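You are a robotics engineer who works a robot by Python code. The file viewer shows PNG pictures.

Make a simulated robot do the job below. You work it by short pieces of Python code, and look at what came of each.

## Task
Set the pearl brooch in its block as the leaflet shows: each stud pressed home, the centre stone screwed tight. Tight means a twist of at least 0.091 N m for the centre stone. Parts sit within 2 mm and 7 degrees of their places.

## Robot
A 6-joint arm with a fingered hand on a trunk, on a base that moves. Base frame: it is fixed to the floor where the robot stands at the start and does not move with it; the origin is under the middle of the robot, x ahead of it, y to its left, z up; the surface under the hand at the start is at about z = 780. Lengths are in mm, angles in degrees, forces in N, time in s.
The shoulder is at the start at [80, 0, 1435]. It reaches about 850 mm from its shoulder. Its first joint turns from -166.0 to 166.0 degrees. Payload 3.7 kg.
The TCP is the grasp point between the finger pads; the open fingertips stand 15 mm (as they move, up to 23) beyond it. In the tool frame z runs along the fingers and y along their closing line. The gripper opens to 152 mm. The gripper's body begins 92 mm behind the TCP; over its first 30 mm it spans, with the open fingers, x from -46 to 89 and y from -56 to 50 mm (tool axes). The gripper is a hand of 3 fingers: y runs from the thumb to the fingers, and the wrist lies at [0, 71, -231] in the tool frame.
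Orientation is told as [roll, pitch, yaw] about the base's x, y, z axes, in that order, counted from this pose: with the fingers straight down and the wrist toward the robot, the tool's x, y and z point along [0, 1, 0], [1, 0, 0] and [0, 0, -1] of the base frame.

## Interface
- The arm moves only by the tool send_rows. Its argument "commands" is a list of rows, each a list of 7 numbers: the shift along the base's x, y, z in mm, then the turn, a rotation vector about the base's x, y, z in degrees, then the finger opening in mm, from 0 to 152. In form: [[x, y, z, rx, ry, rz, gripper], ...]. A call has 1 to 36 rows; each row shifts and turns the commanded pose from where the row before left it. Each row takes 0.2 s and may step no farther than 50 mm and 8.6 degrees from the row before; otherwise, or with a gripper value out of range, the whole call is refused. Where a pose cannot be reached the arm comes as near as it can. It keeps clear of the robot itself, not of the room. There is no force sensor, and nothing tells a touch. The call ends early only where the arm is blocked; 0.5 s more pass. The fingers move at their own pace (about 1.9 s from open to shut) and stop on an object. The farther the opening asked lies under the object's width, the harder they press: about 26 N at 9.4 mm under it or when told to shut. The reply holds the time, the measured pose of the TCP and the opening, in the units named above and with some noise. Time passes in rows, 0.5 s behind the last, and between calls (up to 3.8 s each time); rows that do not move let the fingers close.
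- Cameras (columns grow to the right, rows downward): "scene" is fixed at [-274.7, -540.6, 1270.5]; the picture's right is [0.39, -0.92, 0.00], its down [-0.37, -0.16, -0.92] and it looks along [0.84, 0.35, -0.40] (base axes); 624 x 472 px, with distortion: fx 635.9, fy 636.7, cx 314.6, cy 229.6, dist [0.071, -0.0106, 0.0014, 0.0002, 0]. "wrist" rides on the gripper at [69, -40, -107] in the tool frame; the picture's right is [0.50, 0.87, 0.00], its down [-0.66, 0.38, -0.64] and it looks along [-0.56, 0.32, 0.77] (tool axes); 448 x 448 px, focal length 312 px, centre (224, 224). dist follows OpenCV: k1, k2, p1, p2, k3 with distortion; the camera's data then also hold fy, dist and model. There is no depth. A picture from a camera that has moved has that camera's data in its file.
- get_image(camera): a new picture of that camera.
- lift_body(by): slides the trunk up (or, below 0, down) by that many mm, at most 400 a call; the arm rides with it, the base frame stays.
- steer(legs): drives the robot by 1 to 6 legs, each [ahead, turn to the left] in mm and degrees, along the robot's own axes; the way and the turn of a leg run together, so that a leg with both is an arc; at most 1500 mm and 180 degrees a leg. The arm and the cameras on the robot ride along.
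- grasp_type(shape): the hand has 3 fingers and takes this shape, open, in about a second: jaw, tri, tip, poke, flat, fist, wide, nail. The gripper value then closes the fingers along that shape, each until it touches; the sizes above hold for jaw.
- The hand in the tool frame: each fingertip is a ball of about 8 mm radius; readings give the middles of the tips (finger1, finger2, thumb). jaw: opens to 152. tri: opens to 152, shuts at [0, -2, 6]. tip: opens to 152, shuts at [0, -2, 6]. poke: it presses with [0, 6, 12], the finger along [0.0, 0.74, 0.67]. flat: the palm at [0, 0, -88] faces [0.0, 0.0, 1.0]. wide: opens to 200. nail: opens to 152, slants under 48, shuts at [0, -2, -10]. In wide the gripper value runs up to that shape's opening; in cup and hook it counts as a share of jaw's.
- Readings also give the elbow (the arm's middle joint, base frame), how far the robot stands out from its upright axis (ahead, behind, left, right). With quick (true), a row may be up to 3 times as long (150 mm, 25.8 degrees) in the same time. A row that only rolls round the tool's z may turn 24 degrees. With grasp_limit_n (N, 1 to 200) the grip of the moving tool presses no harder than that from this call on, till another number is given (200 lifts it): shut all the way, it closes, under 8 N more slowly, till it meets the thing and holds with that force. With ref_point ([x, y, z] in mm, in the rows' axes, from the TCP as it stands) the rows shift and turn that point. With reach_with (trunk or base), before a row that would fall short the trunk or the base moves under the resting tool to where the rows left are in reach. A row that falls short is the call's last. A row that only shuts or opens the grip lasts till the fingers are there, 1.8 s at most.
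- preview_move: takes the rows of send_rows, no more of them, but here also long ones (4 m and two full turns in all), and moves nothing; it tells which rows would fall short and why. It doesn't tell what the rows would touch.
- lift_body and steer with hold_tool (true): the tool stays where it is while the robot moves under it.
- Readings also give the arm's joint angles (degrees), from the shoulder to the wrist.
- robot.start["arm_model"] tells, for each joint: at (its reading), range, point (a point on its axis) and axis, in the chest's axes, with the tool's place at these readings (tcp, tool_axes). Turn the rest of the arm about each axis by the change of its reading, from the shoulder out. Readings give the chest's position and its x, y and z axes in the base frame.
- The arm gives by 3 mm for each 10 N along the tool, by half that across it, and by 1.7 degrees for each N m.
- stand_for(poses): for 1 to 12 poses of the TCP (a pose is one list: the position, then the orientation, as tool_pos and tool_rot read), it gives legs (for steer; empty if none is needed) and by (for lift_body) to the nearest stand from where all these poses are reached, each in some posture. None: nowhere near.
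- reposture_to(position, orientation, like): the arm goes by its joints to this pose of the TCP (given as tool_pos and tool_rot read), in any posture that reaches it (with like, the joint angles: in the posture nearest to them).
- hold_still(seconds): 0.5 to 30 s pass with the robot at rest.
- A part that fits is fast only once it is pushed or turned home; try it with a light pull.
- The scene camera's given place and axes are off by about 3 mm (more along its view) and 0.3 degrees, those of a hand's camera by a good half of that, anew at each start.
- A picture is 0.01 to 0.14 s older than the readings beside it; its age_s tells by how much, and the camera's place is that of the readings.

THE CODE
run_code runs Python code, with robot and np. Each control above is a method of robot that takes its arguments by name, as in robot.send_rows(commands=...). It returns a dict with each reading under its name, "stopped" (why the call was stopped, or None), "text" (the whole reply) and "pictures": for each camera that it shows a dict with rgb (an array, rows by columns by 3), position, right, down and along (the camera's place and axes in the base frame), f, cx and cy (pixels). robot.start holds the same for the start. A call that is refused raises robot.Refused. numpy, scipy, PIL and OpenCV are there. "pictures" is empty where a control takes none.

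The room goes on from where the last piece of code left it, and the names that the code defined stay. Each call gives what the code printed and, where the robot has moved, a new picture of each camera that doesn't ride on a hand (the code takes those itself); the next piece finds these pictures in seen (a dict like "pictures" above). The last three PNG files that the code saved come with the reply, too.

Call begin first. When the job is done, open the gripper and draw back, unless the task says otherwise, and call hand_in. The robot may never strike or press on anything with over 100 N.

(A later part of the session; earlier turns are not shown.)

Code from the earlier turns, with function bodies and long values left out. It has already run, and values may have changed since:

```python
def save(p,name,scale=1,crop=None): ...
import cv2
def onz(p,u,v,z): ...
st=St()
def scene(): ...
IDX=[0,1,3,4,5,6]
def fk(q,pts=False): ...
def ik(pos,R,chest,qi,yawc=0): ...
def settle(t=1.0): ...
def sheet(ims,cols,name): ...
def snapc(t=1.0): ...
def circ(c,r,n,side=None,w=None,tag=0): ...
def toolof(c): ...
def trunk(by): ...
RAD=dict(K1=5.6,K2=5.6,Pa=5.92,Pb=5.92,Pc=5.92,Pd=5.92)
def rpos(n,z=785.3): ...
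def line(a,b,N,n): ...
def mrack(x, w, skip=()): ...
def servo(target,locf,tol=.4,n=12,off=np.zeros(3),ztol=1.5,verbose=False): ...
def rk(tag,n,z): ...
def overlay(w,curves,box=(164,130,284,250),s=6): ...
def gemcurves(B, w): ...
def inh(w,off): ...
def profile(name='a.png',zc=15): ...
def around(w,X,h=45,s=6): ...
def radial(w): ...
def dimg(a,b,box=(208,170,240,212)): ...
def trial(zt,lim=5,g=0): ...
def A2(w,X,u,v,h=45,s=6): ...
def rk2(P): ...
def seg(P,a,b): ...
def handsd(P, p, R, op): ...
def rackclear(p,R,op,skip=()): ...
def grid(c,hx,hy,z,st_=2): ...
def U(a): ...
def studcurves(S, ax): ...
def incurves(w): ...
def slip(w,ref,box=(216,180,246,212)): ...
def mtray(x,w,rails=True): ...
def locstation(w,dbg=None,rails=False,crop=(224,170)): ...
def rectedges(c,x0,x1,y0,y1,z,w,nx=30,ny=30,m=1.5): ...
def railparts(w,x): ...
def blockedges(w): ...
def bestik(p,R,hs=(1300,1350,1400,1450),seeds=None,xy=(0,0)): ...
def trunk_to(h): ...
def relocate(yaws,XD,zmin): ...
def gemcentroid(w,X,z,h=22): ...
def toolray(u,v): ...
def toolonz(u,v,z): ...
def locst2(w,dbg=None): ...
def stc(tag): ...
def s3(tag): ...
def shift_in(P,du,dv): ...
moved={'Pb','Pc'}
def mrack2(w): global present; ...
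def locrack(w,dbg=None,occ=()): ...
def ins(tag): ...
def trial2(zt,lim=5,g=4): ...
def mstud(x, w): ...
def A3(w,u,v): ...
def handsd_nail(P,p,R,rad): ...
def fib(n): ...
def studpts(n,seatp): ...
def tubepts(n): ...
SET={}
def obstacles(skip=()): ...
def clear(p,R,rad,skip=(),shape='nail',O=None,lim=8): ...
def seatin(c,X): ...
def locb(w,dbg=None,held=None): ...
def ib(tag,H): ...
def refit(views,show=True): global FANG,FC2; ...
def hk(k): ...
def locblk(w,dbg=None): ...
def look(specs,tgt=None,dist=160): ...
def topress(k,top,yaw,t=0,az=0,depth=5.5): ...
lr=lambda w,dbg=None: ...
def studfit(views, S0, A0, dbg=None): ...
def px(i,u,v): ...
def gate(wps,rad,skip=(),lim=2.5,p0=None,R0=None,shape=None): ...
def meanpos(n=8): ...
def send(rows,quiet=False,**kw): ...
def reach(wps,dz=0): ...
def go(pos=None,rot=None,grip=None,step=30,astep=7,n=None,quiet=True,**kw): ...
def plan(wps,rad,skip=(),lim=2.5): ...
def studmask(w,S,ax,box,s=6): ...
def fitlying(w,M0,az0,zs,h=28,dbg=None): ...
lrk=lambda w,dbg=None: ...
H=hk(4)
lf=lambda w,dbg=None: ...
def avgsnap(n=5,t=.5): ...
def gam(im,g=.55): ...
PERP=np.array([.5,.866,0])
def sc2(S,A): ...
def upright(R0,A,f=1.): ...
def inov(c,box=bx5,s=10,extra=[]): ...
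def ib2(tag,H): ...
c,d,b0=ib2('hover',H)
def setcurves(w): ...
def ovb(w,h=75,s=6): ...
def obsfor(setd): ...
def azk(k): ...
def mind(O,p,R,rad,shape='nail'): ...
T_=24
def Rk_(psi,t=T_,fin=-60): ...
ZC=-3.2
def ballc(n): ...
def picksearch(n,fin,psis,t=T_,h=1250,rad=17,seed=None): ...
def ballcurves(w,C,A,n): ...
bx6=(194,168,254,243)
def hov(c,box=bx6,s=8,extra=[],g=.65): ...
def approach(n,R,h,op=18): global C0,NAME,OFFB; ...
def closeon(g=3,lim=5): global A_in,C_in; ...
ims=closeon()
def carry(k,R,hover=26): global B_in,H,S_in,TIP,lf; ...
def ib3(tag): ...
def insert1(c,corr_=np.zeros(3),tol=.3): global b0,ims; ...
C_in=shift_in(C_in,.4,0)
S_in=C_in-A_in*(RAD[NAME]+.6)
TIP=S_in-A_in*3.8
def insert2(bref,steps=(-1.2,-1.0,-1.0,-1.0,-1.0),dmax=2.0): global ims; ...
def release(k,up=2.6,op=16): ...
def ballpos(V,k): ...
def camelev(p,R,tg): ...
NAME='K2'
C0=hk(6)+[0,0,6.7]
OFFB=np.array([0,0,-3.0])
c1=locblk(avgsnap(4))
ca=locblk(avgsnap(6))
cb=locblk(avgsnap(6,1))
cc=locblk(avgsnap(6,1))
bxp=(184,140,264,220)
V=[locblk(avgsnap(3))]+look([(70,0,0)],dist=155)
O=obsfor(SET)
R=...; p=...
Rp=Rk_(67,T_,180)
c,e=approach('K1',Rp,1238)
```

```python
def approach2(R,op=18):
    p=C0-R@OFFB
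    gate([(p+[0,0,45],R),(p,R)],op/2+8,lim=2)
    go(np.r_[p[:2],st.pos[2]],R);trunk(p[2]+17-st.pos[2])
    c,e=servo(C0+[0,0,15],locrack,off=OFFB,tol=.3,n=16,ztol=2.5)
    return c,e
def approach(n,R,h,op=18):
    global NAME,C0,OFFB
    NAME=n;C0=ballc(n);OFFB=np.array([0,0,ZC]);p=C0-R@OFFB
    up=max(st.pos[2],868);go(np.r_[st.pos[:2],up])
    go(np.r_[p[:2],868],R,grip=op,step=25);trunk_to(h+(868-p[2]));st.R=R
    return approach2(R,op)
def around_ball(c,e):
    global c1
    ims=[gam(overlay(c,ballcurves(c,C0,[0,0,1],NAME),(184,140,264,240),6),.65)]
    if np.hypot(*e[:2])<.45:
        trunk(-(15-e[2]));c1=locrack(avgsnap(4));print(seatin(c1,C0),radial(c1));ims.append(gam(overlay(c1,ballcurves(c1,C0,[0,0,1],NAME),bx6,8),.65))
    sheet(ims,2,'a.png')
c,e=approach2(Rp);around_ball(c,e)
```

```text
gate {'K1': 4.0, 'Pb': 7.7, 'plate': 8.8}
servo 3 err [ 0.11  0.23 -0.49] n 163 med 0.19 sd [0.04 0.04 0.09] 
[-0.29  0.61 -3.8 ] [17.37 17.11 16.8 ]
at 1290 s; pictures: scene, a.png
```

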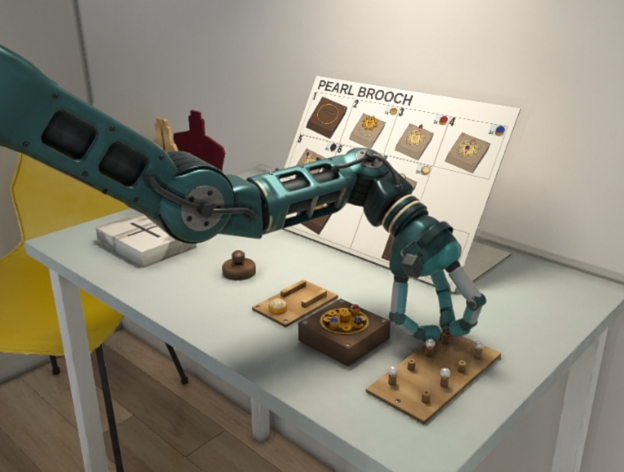

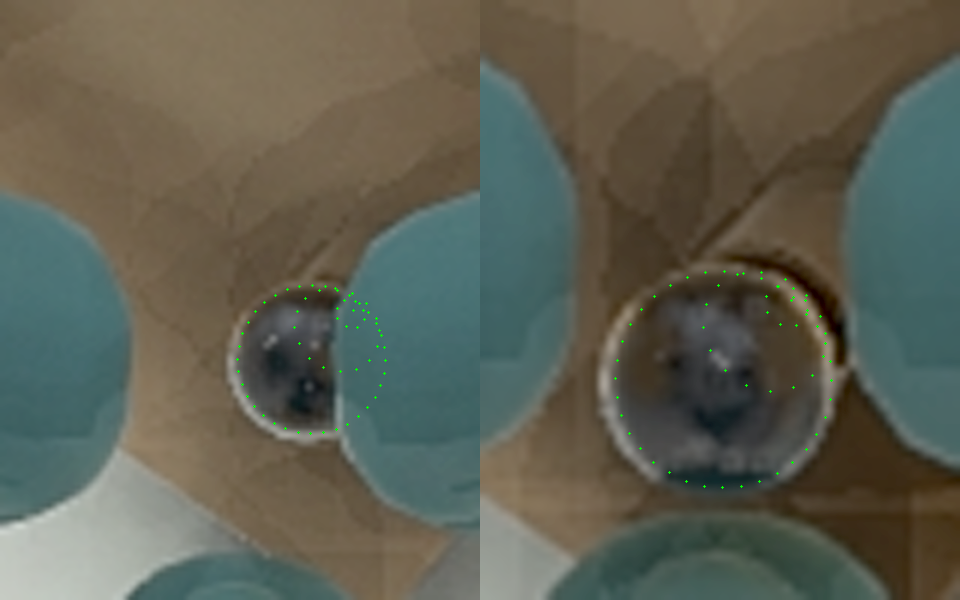

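```python
moved=moved|{'K1'};RAD['K1']=RAD['K2']=5.92;C0=ballc('K1')
print(seatin(c1,C0))
ims=closeon();sheet(ims,3,'a.png')
```

```text
[-0.3   0.48 -4.09]
[-0.31  0.36 -4.15] 8.1 [11.49 11.76 11.3 ] [-10.  -10.  -11.7]
[11.49 11.76 11.3 ] [-10.  -10.  -11.7]
[11.49 11.76 11.3 ] [-10.  -10.  -11.7]
at 1296 s; pictures: scene, a.png
```

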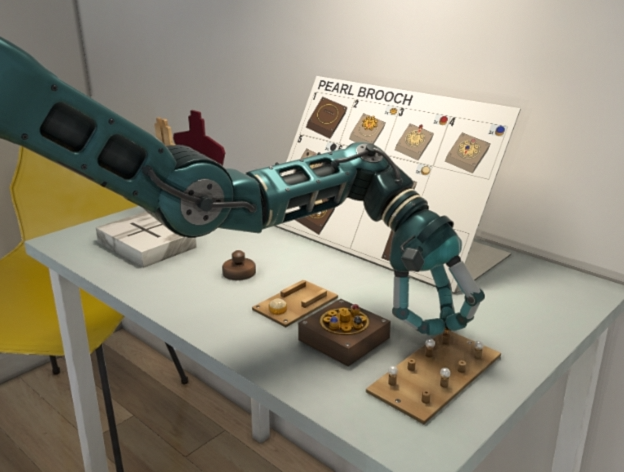

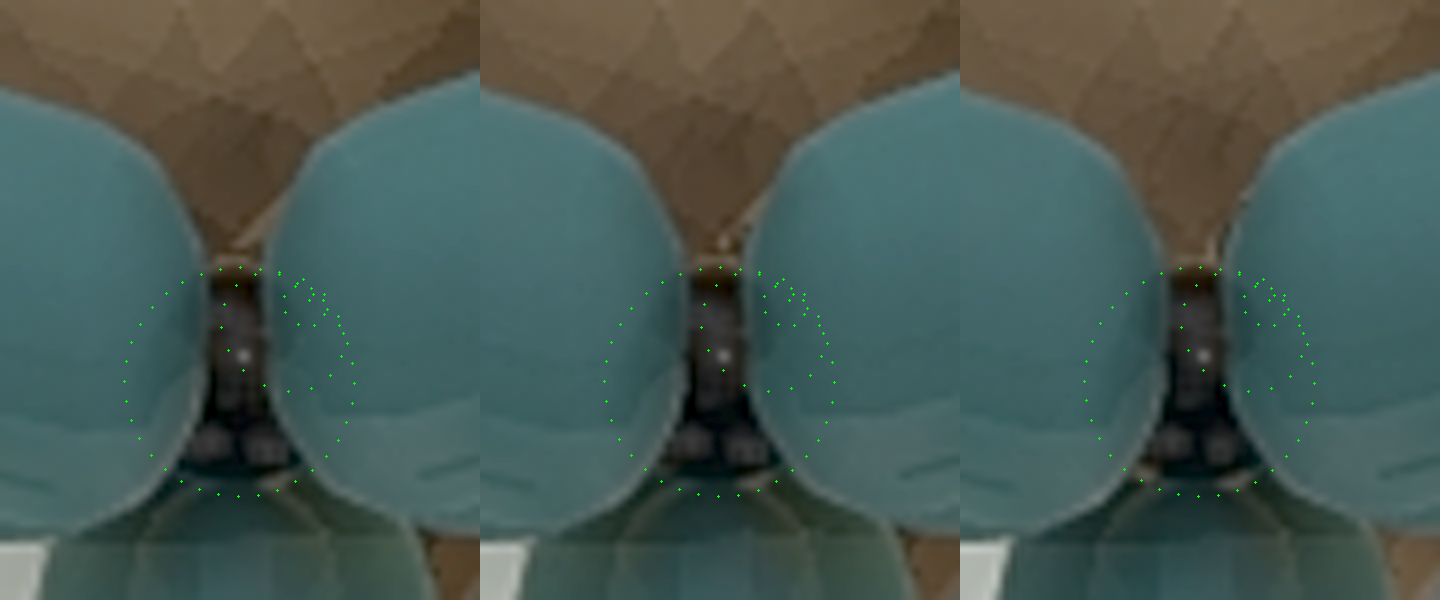

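```python
ref=ims[2]
c,dbg=carry(2,Rk_(70,T_,180),hover=30)
sheet([ref,hov(c),cv2.resize(dbg[0],(600,600))[:,60:540]],3,'a.png')
```

```text
gate {'frame': 7.7}
(np.float64(3.0201664334252837e-13), np.float64(48.4), array([  16.32,   22.5 ,    0.  ,   83.37,  -65.65, -100.11, -102.83]))
[-0.07  1.43 26.62] [-0. -0.  1.] [-0.26  1.36  1.23] 249 [0.04 0.06 0.11] [11.49 11.76 11.1 ] [-10.  -10.  -10.3]
at 1301 s; pictures: scene, a.png
```

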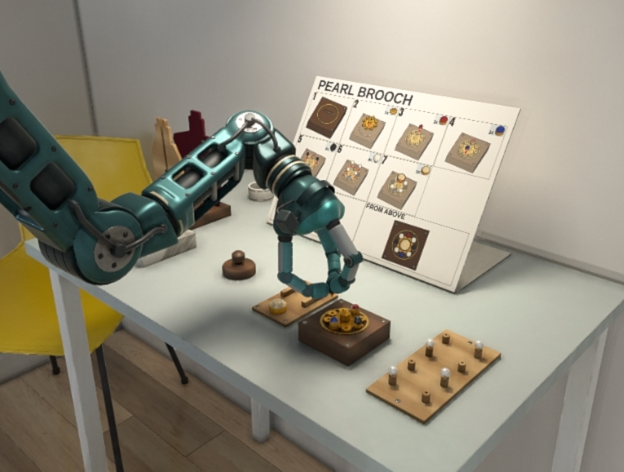

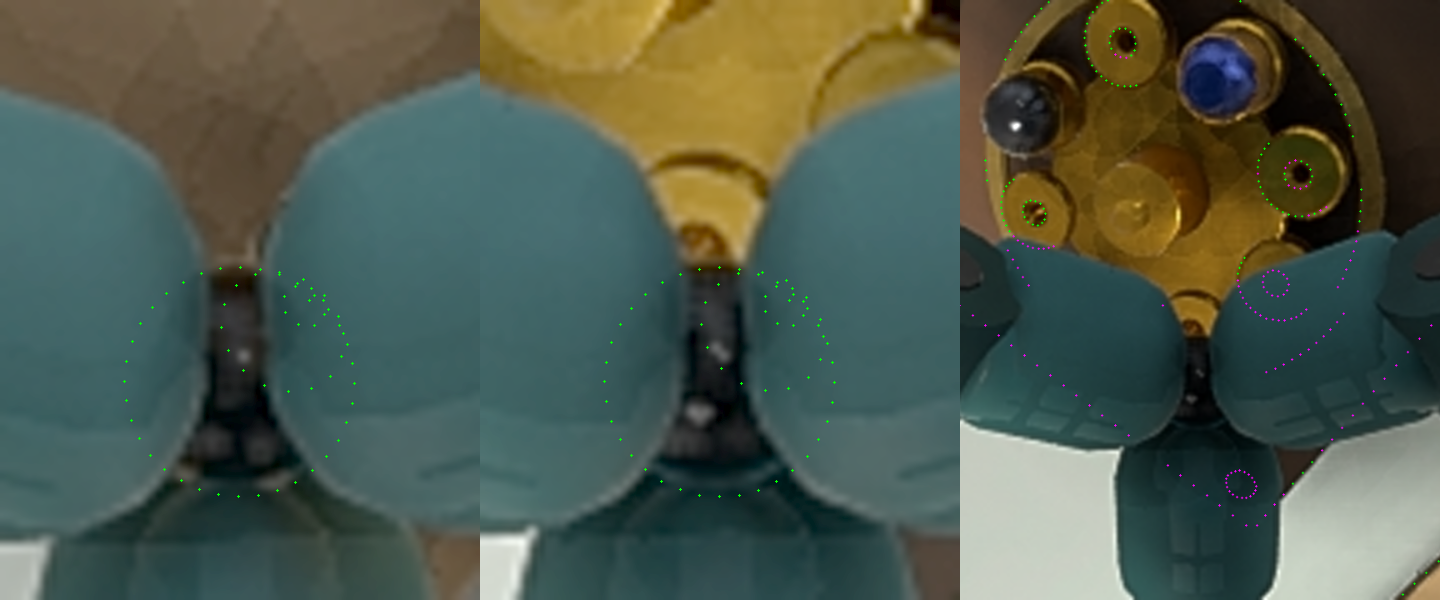

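```python
c=insert1(c);sheet(ims,5,'a.png')
```

```text
servo 11 err [-0.24 -0.24 -0.13] n 229 med 0.19 sd [0.03 0.03 0.05] 
hover tip-hole [-0.69 -0.17  4.24] seat z 8.04 vis-cmd [-0.79  0.9  -0.37] [10.78 11.01 10.7 ] [-10.1 -10.  -10.2] 222
not lined up
at 1313 s; pictures: scene, a.png
```

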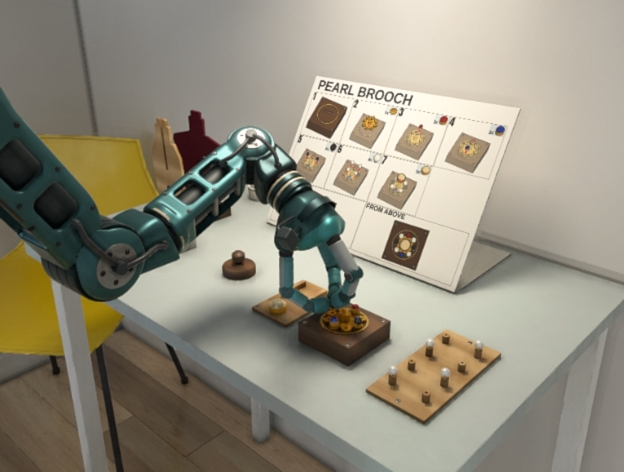

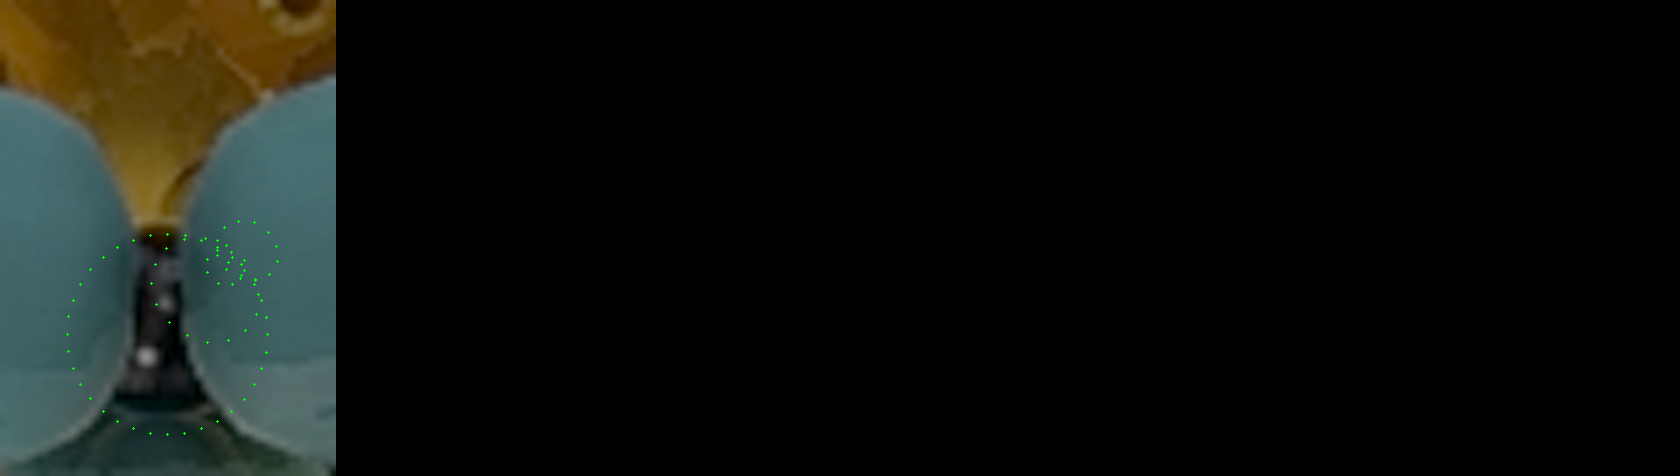

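```python
dbg=[]
for i in range(6):
    c=lf(avgsnap(2),dbg if i<2 else None);p,R=toolof(c);print(p+R@TIP-H,c['shift'],c['n'],round(c['med'],2),c['tr'],c['tp'])
sheet([gam(d_,.7) for d_ in dbg],2,'a.png');save(c,'b.png',2)
```

```text
[-0.66 -0.14  4.28] [-0.31 -0.2   0.84] 222 0.25 [-0.4 23.7 69.9] [ 432.4 -268.1  824.5]
[-0.64 -0.14  4.33] [-0.29 -0.2   0.88] 223 0.25 [-0.4 23.7 69.9] [ 432.4 -268.1  824.6]
[-0.64 -0.14  4.33] [-0.29 -0.2   0.88] 220 0.25 [-0.4 23.7 69.9] [ 432.4 -268.1  824.6]
[-0.66 -0.13  4.32] [-0.3  -0.2   0.87] 220 0.29 [-0.4 23.7 69.9] [ 432.4 -268.1  824.5]
[-0.66 -0.13  4.32] [-0.3  -0.19  0.87] 223 0.29 [-0.4 23.7 69.9] [ 432.4 -268.1  824.5]
[-0.65 -0.14  4.32] [-0.3  -0.2   0.87] 220 0.29 [-0.4 23.7 69.9] [ 432.4 -268.1  824.6]
at 1316 s; pictures: scene, a.png, b.png
```

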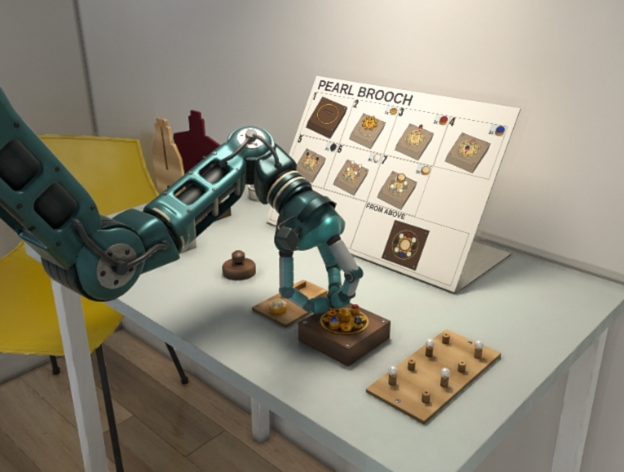

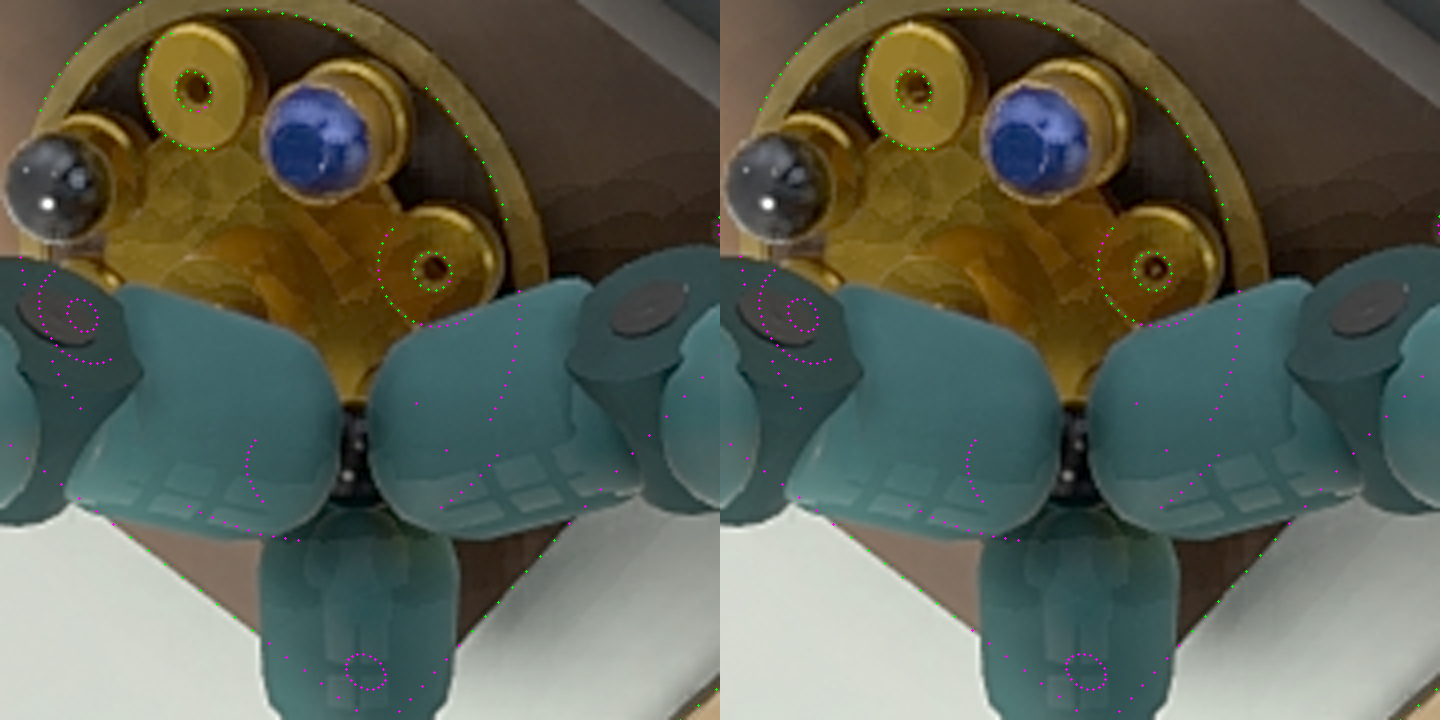

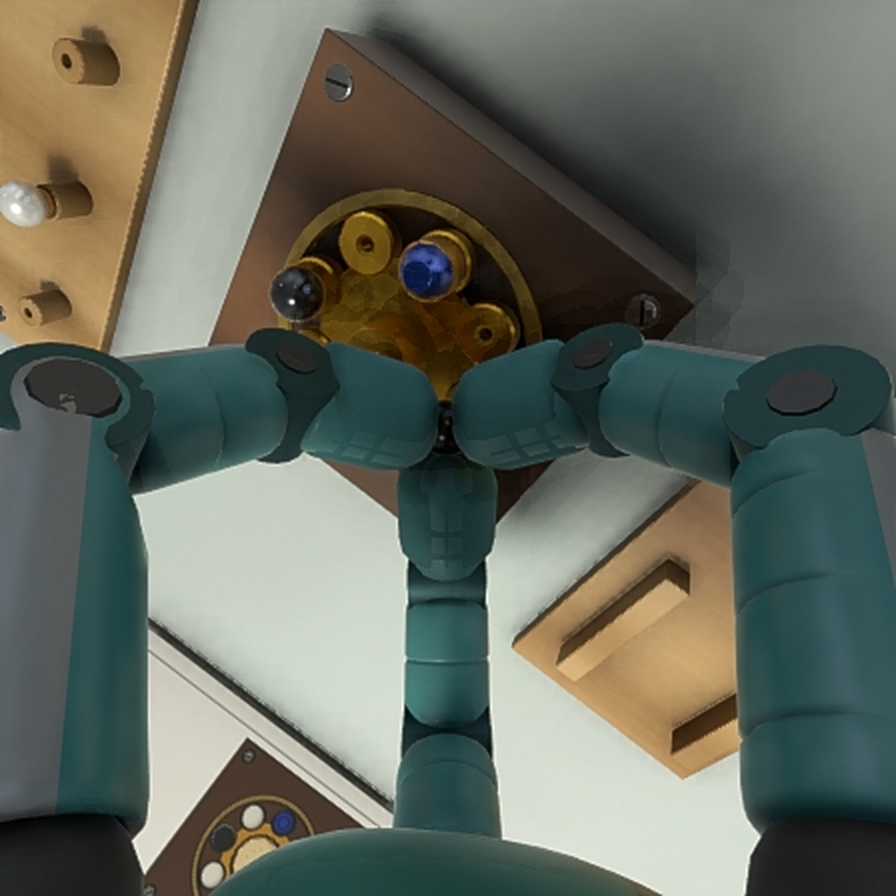

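```python
C_in=C_in-PERP*.3;S_in=S_in-PERP*.3;TIP=TIP-PERP*.3
c=insert1(c);sheet(ims,5,'a.png')
```

```text
servo 16 err [-0.67  0.45  0.15] n 225 med 0.17 sd [0.03 0.03 0.06] 
hover tip-hole [ 0.62 -0.45  4.02] seat z 7.82 vis-cmd [ 0.13 -0.09 -0.51] [11.15 11.27 10.7 ] [ -9.7  -9.7 -10.2] 229
not lined up
at 1335 s; pictures: scene, a.png
```

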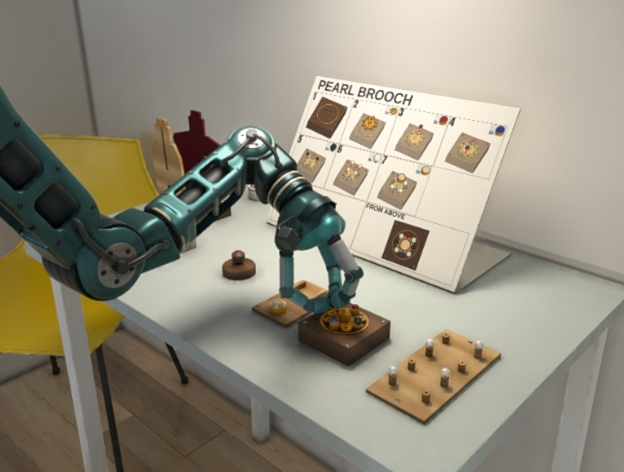

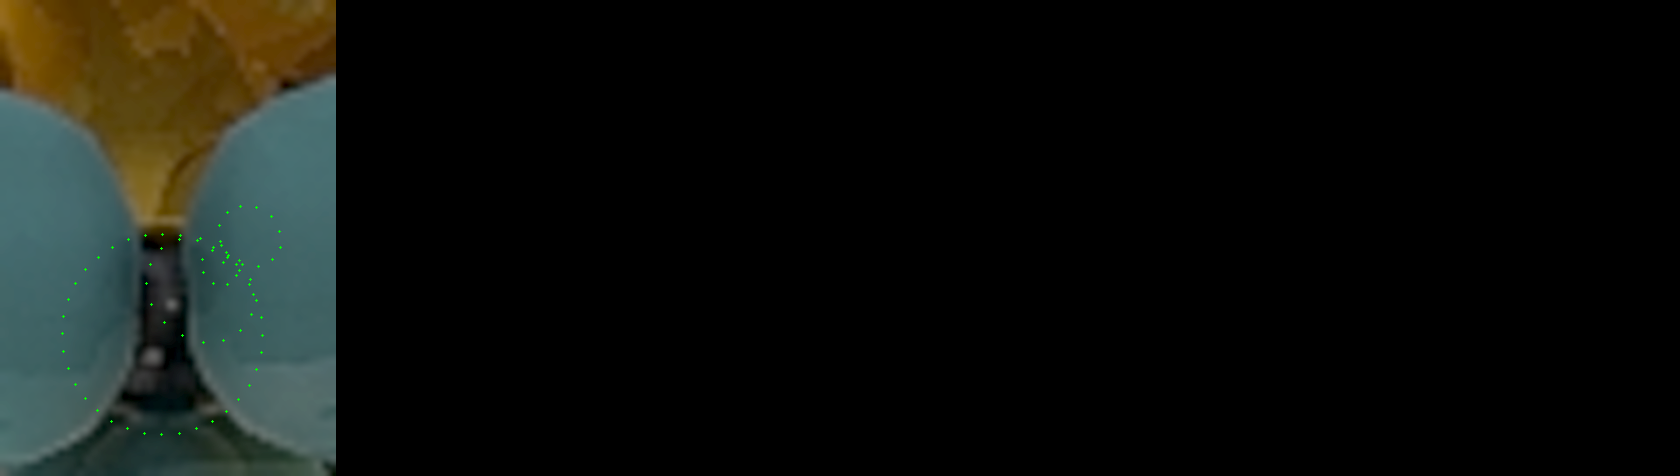

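```python
def servo2(target,locf,off,tol=.35,n=14,ztol=1.5,gain=.5):
    log=[]
    for i in range(n):
        c=locf(snapc(.8));p,R=toolof(c);e=np.array(target)-(p+R@off);log.append(np.round(e,1).tolist())
        assert np.abs(c['shift']).max()<4.5,c['shift']
        if np.hypot(*e[:2])<tol*(1 if i<n/2 else 1.35) and abs(e[2])<ztol: break
        if i==n-1: break
        m=e*(gain if np.hypot(*e[:2])<1.3 else .9)
        if abs(e[2])<ztol*.7: m[2]=0
        go(st.pos+m)
    print('servo2',log);return c,e
def insert1(c,corr_=np.zeros(3),tol=.33):
    global ims,b0
    p,R=toolof(c);d=p+R@TIP-H
    if d[2]>8:
        go(st.pos-d*[1,1,0]);trunk(-(d[2]-4.5))
    c,e=servo2(H+corr_+[0,0,4.0],lf,TIP,tol=tol)
    ims=[];c,d,b0=ib3('hover')
    if np.hypot(*(d-corr_)[:2])>.6: print('not lined up');return c
    for zt in (1.5,.1,-1.0,-1.8):
        trunk(zt-d[2]);c,d,b=ib3(zt)
        if b-b0>1.0: break
    return c
C_in=C_in+PERP*.2;S_in=S_in+PERP*.2;TIP=TIP+PERP*.2
c=insert1(c);sheet(ims,5,'a.png')
```

```text
servo2 [[-0.6, 0.3, 0.0], [0.7, -0.2, 0.1], [-0.3, -0.5, 0.2], [-0.2, -0.6, 0.2], [-0.3, -0.6, 0.2], [-0.7, 0.5, 0.3], [0.6, 0.0, 0.4], [0.6, 0.0, 0.4], [0.6, 0.0, 0.4], [-0.4, -0.4, 0.4], [0.6, 0.2, -0.3], [0.5, 0.3, 0.4], [0.4, 0.3, 0.1], [-0.5, -0.1, 0.0]]
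hover tip-hole [0.51 0.14 3.96] seat z 7.76 vis-cmd [-0.84  0.59 -0.51] [11.15 11.27 10.7 ] [ -9.7  -9.7 -10.2] 224
1.5 tip-hole [0.58 0.06 1.86] seat z 5.66 vis-cmd [-0.77  0.5  -0.14] [11.15 11.27 10.7 ] [ -9.7  -9.7 -10.2] 228
0.1 tip-hole [ 0.56  0.07 -0.18] seat z 3.62 vis-cmd [-0.78  0.51 -0.42] [11.15 11.27 10.7 ] [ -9.7  -9.7 -10.2] 223
-1.0 tip-hole [ 0.67  0.26 -0.95] seat z 2.85 vis-cmd [-0.67  0.71 -0.36] [11.15 11.27 10.7 ] [ -9.7  -9.7 -10.2] 229
-1.8 tip-hole [ 0.73  0.22 -2.16] seat z 1.64 vis-cmd [-0.62  0.67 -0.72] [11.15 11.27 10.7 ] [ -9.7  -9.7 -10.2] 231
at 1356 s; pictures: scene, a.png
```

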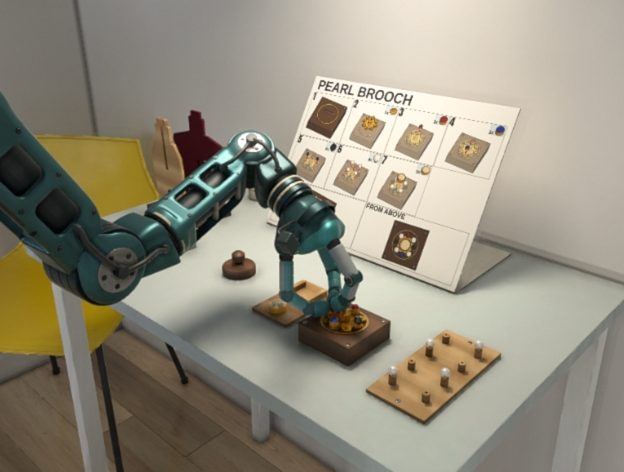

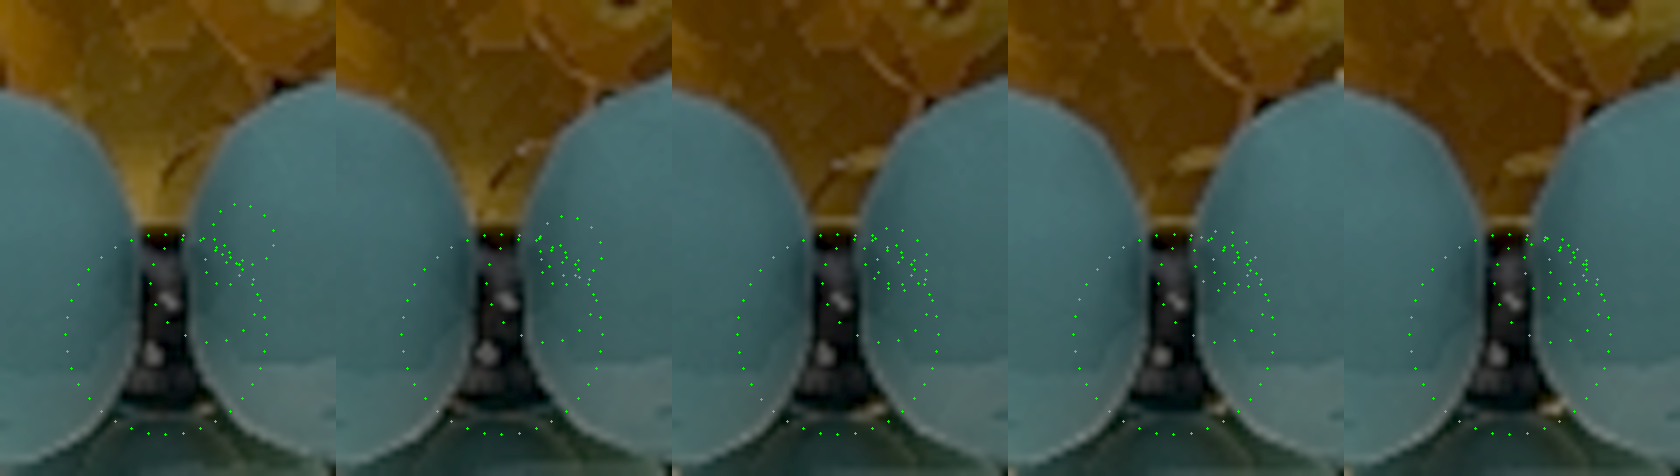

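```python
c,df=insert2(-.45,dmax=1.8);sheet(ims,5,'a.png')
```

```text
-1.2 tip-hole [ 0.74  0.25 -3.24] seat z 0.56 vis-cmd [-0.61  0.7  -0.61] [11.15 11.27 10.7 ] [ -9.7  -9.7 -10.2] 233
-1.0 tip-hole [ 0.68  0.24 -3.83] seat z -0.03 vis-cmd [-0.67  0.69 -0.2 ] [11.15 11.27 10.7 ] [ -9.7  -9.7 -10.2] 231
-1.0 tip-hole [ 0.65  0.24 -3.87] seat z -0.07 vis-cmd [-0.7   0.69  0.77] [11.15 11.27 10.7 ] [ -9.7  -9.7 -10.2] 227
-1.0 tip-hole [ 0.66  0.17 -4.02] seat z -0.22 vis-cmd [-0.69  0.63  1.61] [11.15 11.73 10.7 ] [ -9.7 -11.4 -10.2] 229
at 1360 s; pictures: scene, a.png
```

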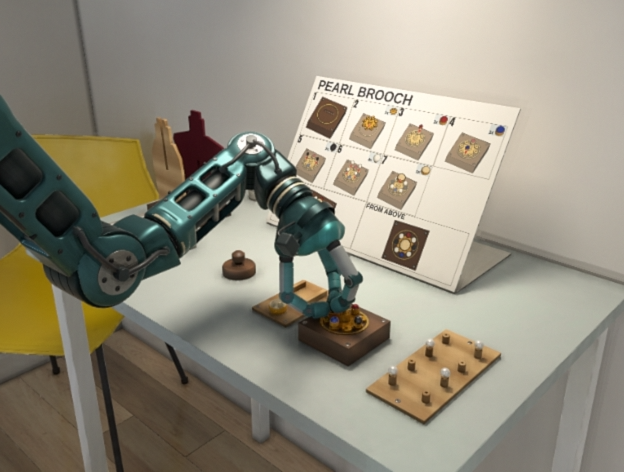

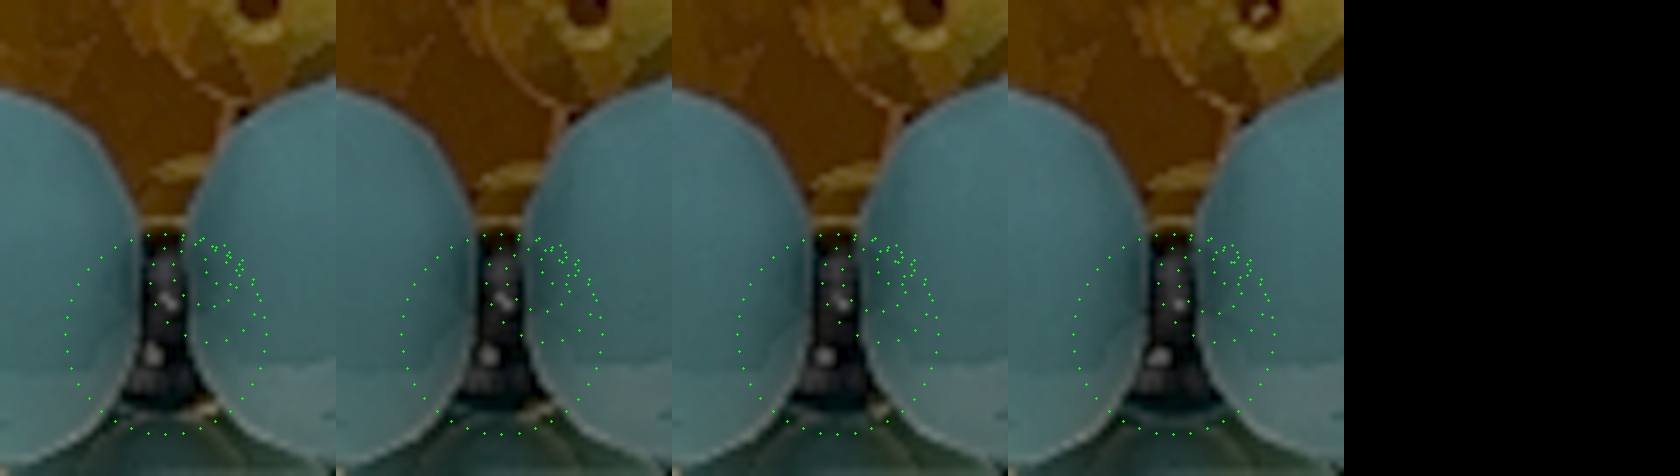

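```python
im=release(2,up=2.2);go(st.pos+[0,0,8],grip=30,n=4)
V=[locblk(avgsnap(3))];print(st.last['chest position']);trunk_to(1330)
V+=look([(110,0,0)],dist=150);refit(V);print(ballpos(V,2),ballpos(V,6))
sheet([ovb(w) for w in V],2,'a.png')
```

```text
[15.75 16.52 17.1 ]
[-1.2, 0.5, 1265.7]
trunk [0.5, -0.7, 1330.5] tool moved [-0.1 -0.1  0.2] None [16.5, 21.9, 0.0, 77.2, -64.4, -97.0, -96.4] [234.2, -46.0, 1026.8]
frame [ -0.16  -0.68 813.81 -18.83] [0.04 0.03 0.07 0.06]
(array([ 0.01, -0.06,  0.67, -0.08]), array([0.08, 0.06, 0.13, 0.04])) (array([ 0.52,  0.08, -1.21,  0.14]), array([0.05, 0.05, 0.13, 0.03]))
at 1373 s; pictures: scene, a.png
```

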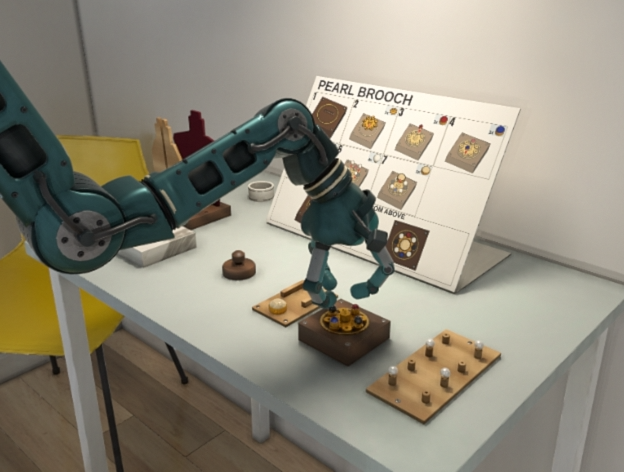

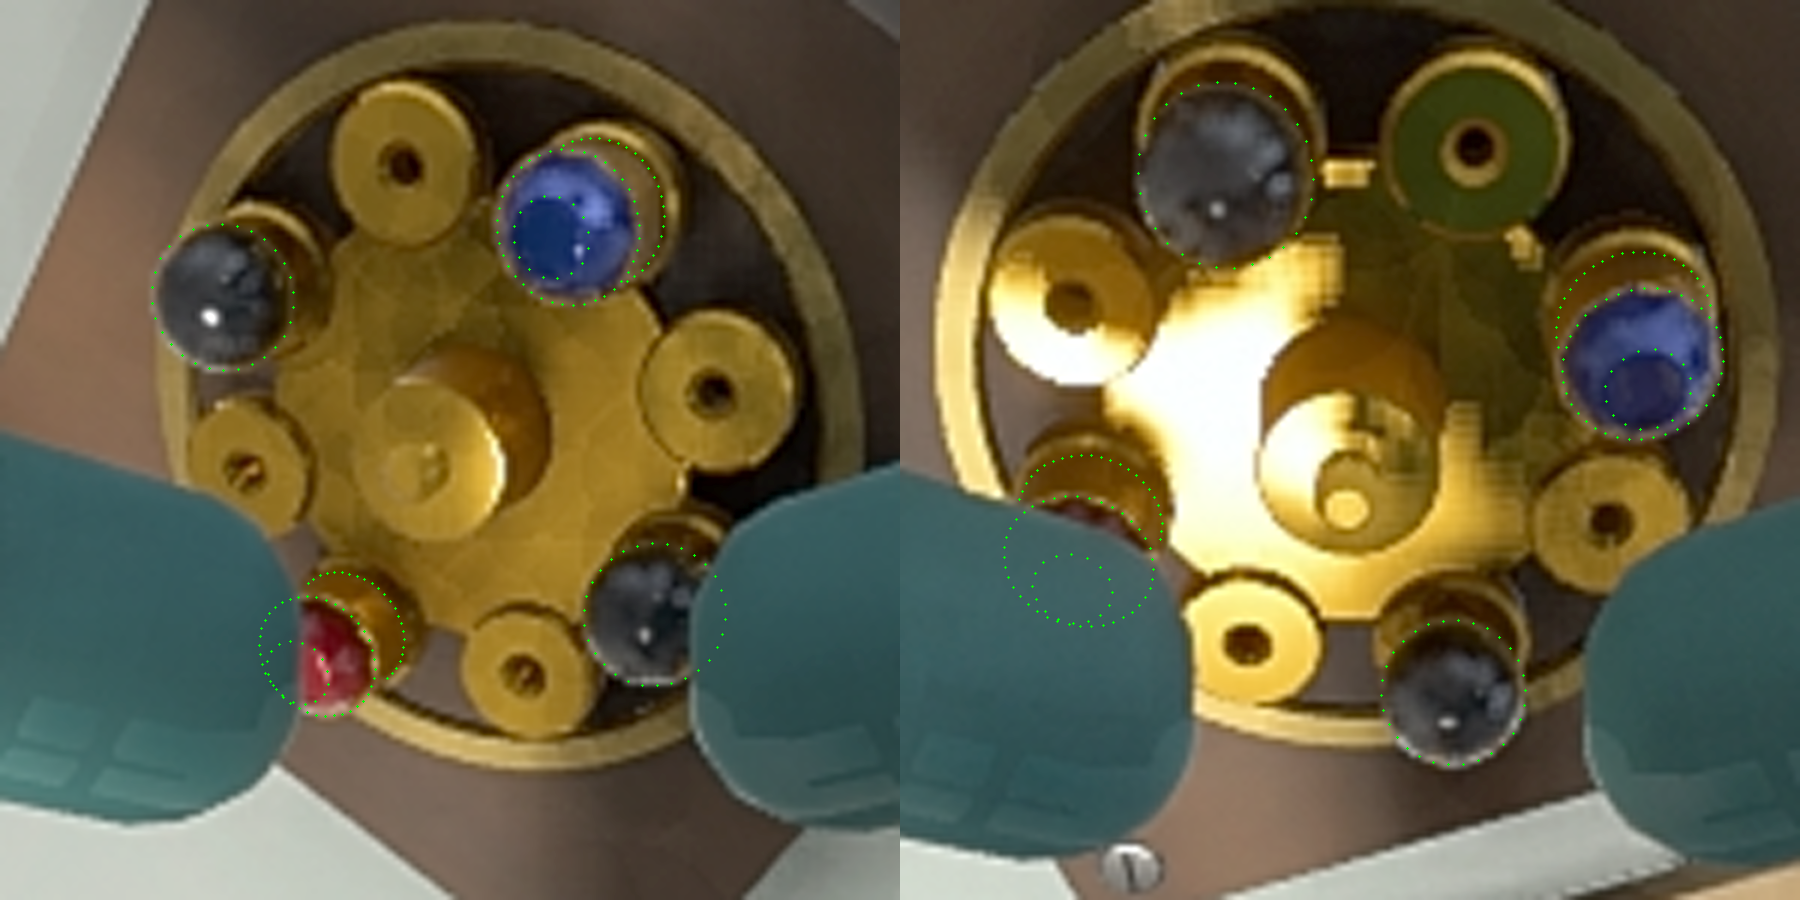

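```python
c=topress(2,12.4,70,12,250)
go(st.pos+[0,0,8],grip=30,n=5)
V=look([(45,0,0),(120,25,60)],dist=150)
sheet([ovb(w) for w in V],2,'a.png');refit(V);print(ballpos(V,2),ballpos(V,6))
for n in ('Pd','Pc','Pb','Pa'): picksearch(n,-60,range(30,121,15),h=1270)
```

```text
clear {'frame': 2.3}
servo 2 err [-0.22  0.13  1.1 ] n 257 med 0.33 sd [0.04 0.03 0.07] 
[ 0.26 -0.22  0.7 ] defl 0.0 [ -9.9 -10.  -10. ] [7.26 6.17 6.61]
[ 0.31 -0.17 -0.09] defl 1.71 [ -9.9 -10.  -10. ] [7.26 6.17 6.61]
[ 0.41 -0.15 -0.29] defl 3.51 [ -9.9 -10.  -10. ] [7.26 6.17 6.61]
[ 0.4  -0.22 -0.45] defl 5.35 [ -9.9 -10.  -10.1] [7.26 6.17 6.12]
frame [  0.26  -0.65 813.2  -18.86] [0.04 0.04 0.05 0.07]
(array([-0.36, -0.07, -0.28, -0.32]), array([0.06, 0.06, 0.08, 0.03])) (array([ 0.1 ,  0.22, -0.14, -0.  ]), array([0.06, 0.06, 0.08, 0.03]))
Pd 30 (9.1, 'plate') 3.7 [50, 17, 97, -32, -98, -81] 0.0
Pd 45 (9.1, 'plate') 3.7 [53, 16, 98, -25, -91, -96] 0.0
Pd 60 (1.0, 'K2') 3.7 [56, 16, 98, -17, -85, -112] 0.0
Pd 75 (-1.8, 'K2') 3.8 [59, 17, 96, -8, -81, -128] 0.0
Pd 90 (2.8, 'K2') 3.7 [62, 19, 93, 2, -79, -144] 0.0
Pd 105 (4.0, 'Pc') 3.7 [64, 22, 88, 12, -79, -160] 0.0
Pd 120 (0.5, 'Pc') 3.7 [64, 26, 84, 17, -81, -172] 11.6
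Pc 30 (4.8, 'Pd') 3.7 [52, 27, 81, -31, -92, -80] 0.0
Pc 45 (0.3, 'Pd') 3.7 [55, 26, 82, -25, -85, -96] 0.0
Pc 60 (7.0, 'Pd') 3.7 [58, 26, 82, -16, -78, -112] 0.0
Pc 75 (2.8, 'K2') 3.8 [61, 28, 79, -7, -74, -129] 0.0
Pc 90 (-2.5, 'K2') 3.7 [63, 30, 75, 3, -71, -146] 0.0
Pc 105 (-2.5, 'K2') 3.7 [65, 34, 68, 12, -71, -163] 0.0
Pc 120 (3.0, 'K2') 3.7 [64, 36, 65, 15, -72, -172] 21.8
Pb 30 (1.9, 'Pc') 3.7 [45, 29, 77, -32, -94, -73] 0.0
Pb 45 (1.9, 'Pc') 3.7 [47, 27, 80, -27, -87, -88] 0.0
Pb 60 (1.0, 'red') 3.7 [50, 27, 80, -20, -80, -104] 0.0
Pb 75 (-1.8, 'red') 3.8 [53, 28, 78, -12, -75, -121] 0.0
Pb 90 (-2.5, 'blue') 3.7 [55, 30, 75, -2, -71, -138] 0.0
Pb 105 (-2.5, 'blue') 3.7 [57, 34, 69, 8, -70, -155] 0.0
Pb 120 (0.5, 'Pa') 3.7 [58, 38, 61, 17, -70, -172] 2.0
Pa 30 (4.8, 'Pb') 3.7 [48, 41, 55, -32, -84, -70] 0.0
Pa 45 (0.3, 'Pb') 3.7 [50, 39, 58, -27, -77, -86] 0.0
Pa 60 (7.0, 'Pb') 3.7 [53, 39, 58, -20, -70, -103] 0.0
Pa 75 (2.8, 'red') 3.8 [55, 41, 56, -11, -64, -121] 0.0
Pa 90 (-2.5, 'red') 3.7 [57, 44, 49, -1, -59, -139] 0.0
Pa 105 (-2.5, 'red') 3.7 [59, 50, 37, 10, -55, -160] 0.0
Pa 120 (3.0, 'red') 3.7 [58, 51, 35, 15, -56, -172] 18.8
at 1393 s; pictures: scene, a.png
```

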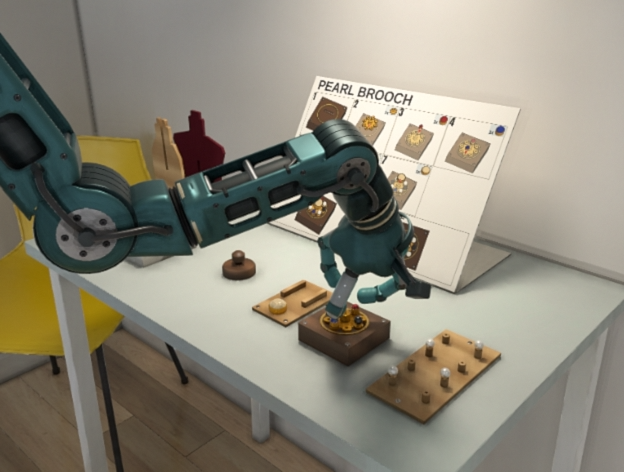

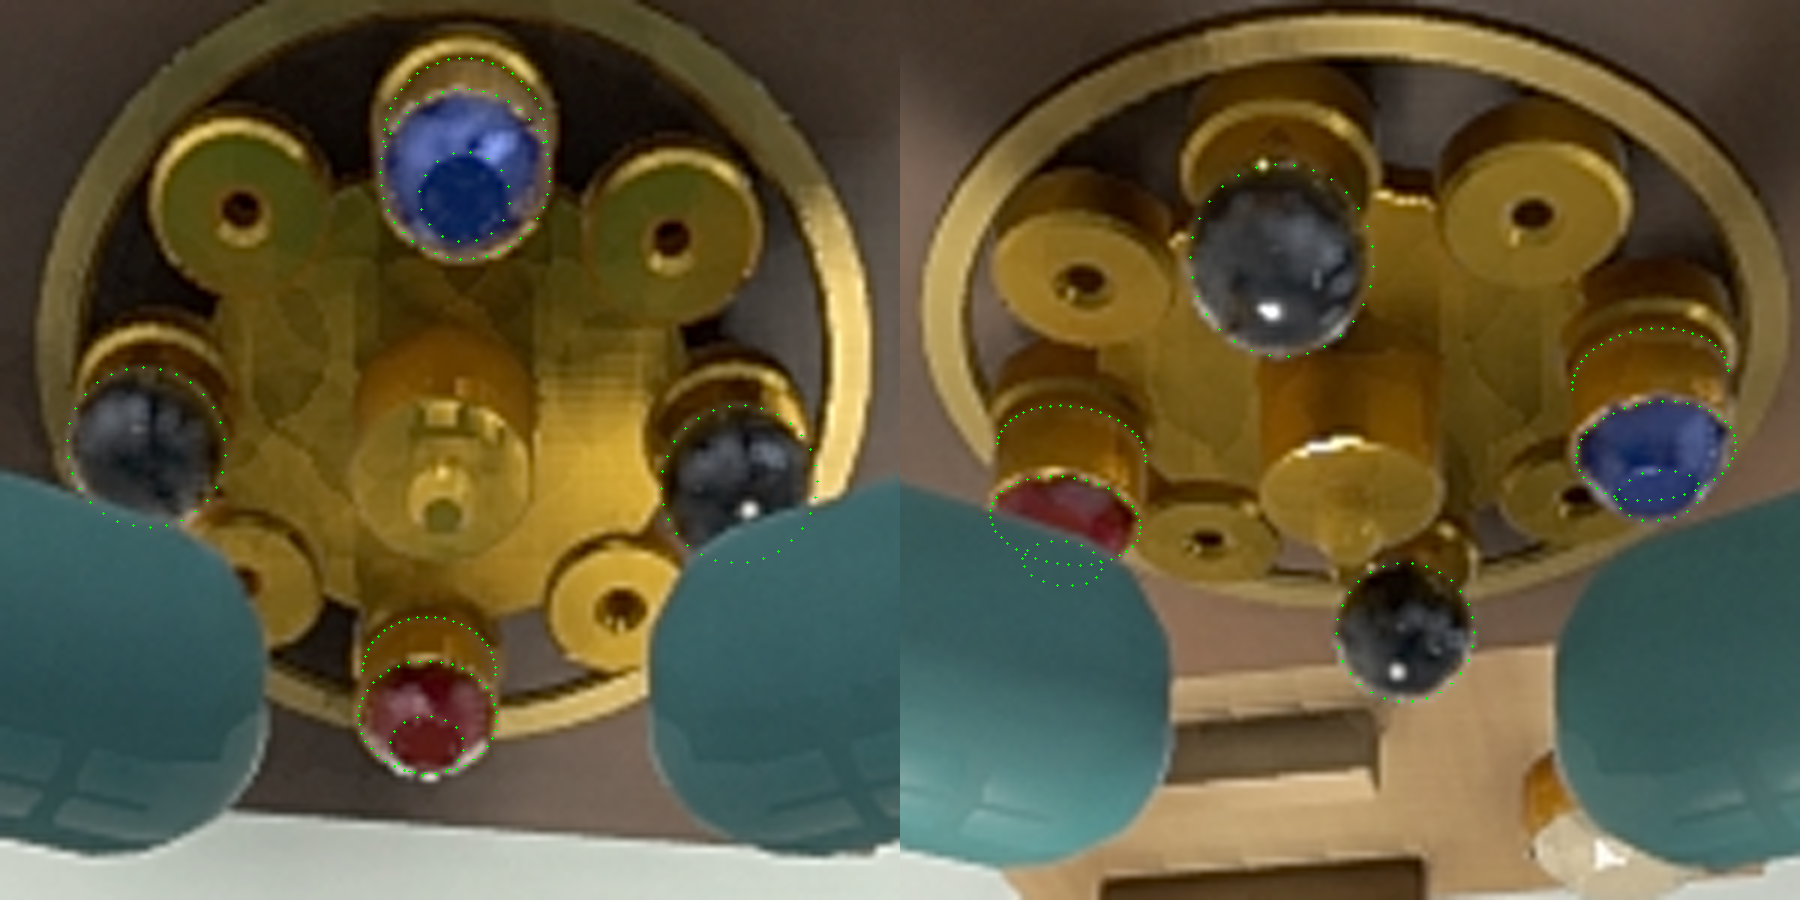

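```python
def scan(k,fin,seeds,hs=range(1140,1461,40),dpsi=0,t=T_):
    psi=(azk(k)+180-fin+dpsi)%360;R=Rk_(psi,t,fin);p=hk(k)+[0,0,6.5]-R@[0,0,-3];print('k',k,fin,round(psi))
    for h in hs:
        for s in seeds:
            q,e=ik(p,R,[0,0,h],s)
            if e<12: print('   ',h,np.round(q[IDX]).astype(int).tolist(),round(e,1),'elbow',np.round(fk(q,True)[2][2]+[0,0,h]))
scan(1,60,[[26,37,0,99,-22,-107,169],[26,30,0,80,-25,-80,-170]])
scan(1,60,[[26,30,0,80,-25,-80,-170]],dpsi=-3,hs=range(1300,1461,40))
scan(7,60,[[38,54,0,30,-30,-100,-101]],hs=range(1200,1341,20))
scan(3,180,[[25,1,0,110,-41,-61,-136]],hs=range(1260,1401,40))
print(onz(scene(),28,247,780),onz(scene(),500,468,780))
```

```text
k 1 60 146
    1140 [26, 36, 98, -22, -106, 169] 0.0 elbow [ 285. -101.  884.]
    1180 [26, 32, 95, -21, -100, 171] 0.0 elbow [270. -94. 910.]
    1220 [27, 29, 92, -20, -93, 172] 6.4 elbow [255. -88. 938.]
    1380 [26, 26, 61, -25, -62, -172] 3.6 elbow [ 243.  -79. 1089.]
    1420 [26, 29, 48, -26, -52, -168] 0.0 elbow [ 253.  -86. 1137.]
    1460 [26, 39, 17, -38, -35, -152] 0.0 elbow [ 298. -108. 1218.]
k 1 60 143
    1340 [26, 26, 69, -25, -71, -172] 5.9 elbow [ 245.  -79. 1050.]
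    1380 [26, 27, 60, -25, -63, -170] 0.0 elbow [ 246.  -82. 1091.]
    1420 [26, 30, 46, -28, -53, -164] 0.0 elbow [ 259.  -88. 1141.]
    1460 [26, 41, 13, -41, -35, -147] 2.2 elbow [ 304. -111. 1225.]
k 7 60 56
    1200 [37, 53, 48, -33, -115, -112] 5.5 elbow [ 314. -178. 1023.]
    1220 [37, 51, 49, -32, -114, -110] 0.0 elbow [ 309. -174. 1033.]
    1240 [37, 51, 44, -31, -110, -108] 0.0 elbow [ 309. -174. 1053.]
    1260 [37, 52, 39, -31, -106, -105] 0.0 elbow [ 310. -175. 1076.]
    1280 [37, 53, 31, -30, -100, -102] 0.0 elbow [ 314. -179. 1105.]
    1300 [37, 59, 13, -29, -90, -96] 1.0 elbow [ 327. -188. 1155.]
    1320 [37, 57, 13, -29, -87, -95] 6.6 elbow [ 323. -186. 1165.]
k 3 180 116
    1260 [25, 1, 114, -39, -63, -141] 0.0 elbow [120. -18. 920.]
    1300 [25, 0, 106, -42, -57, -134] 0.0 elbow [111. -15. 959.]
    1340 [25, -1, 98, -47, -51, -127] 0.0 elbow [109. -13. 998.]
    1380 [25, 0, 89, -53, -45, -118] 0.0 elbow [ 111.  -15. 1039.]
[483.91 330.71 780.  ] [ 267.12 -519.34  780.  ]
at 1393 s; pictures: none, as the robot has not moved
```

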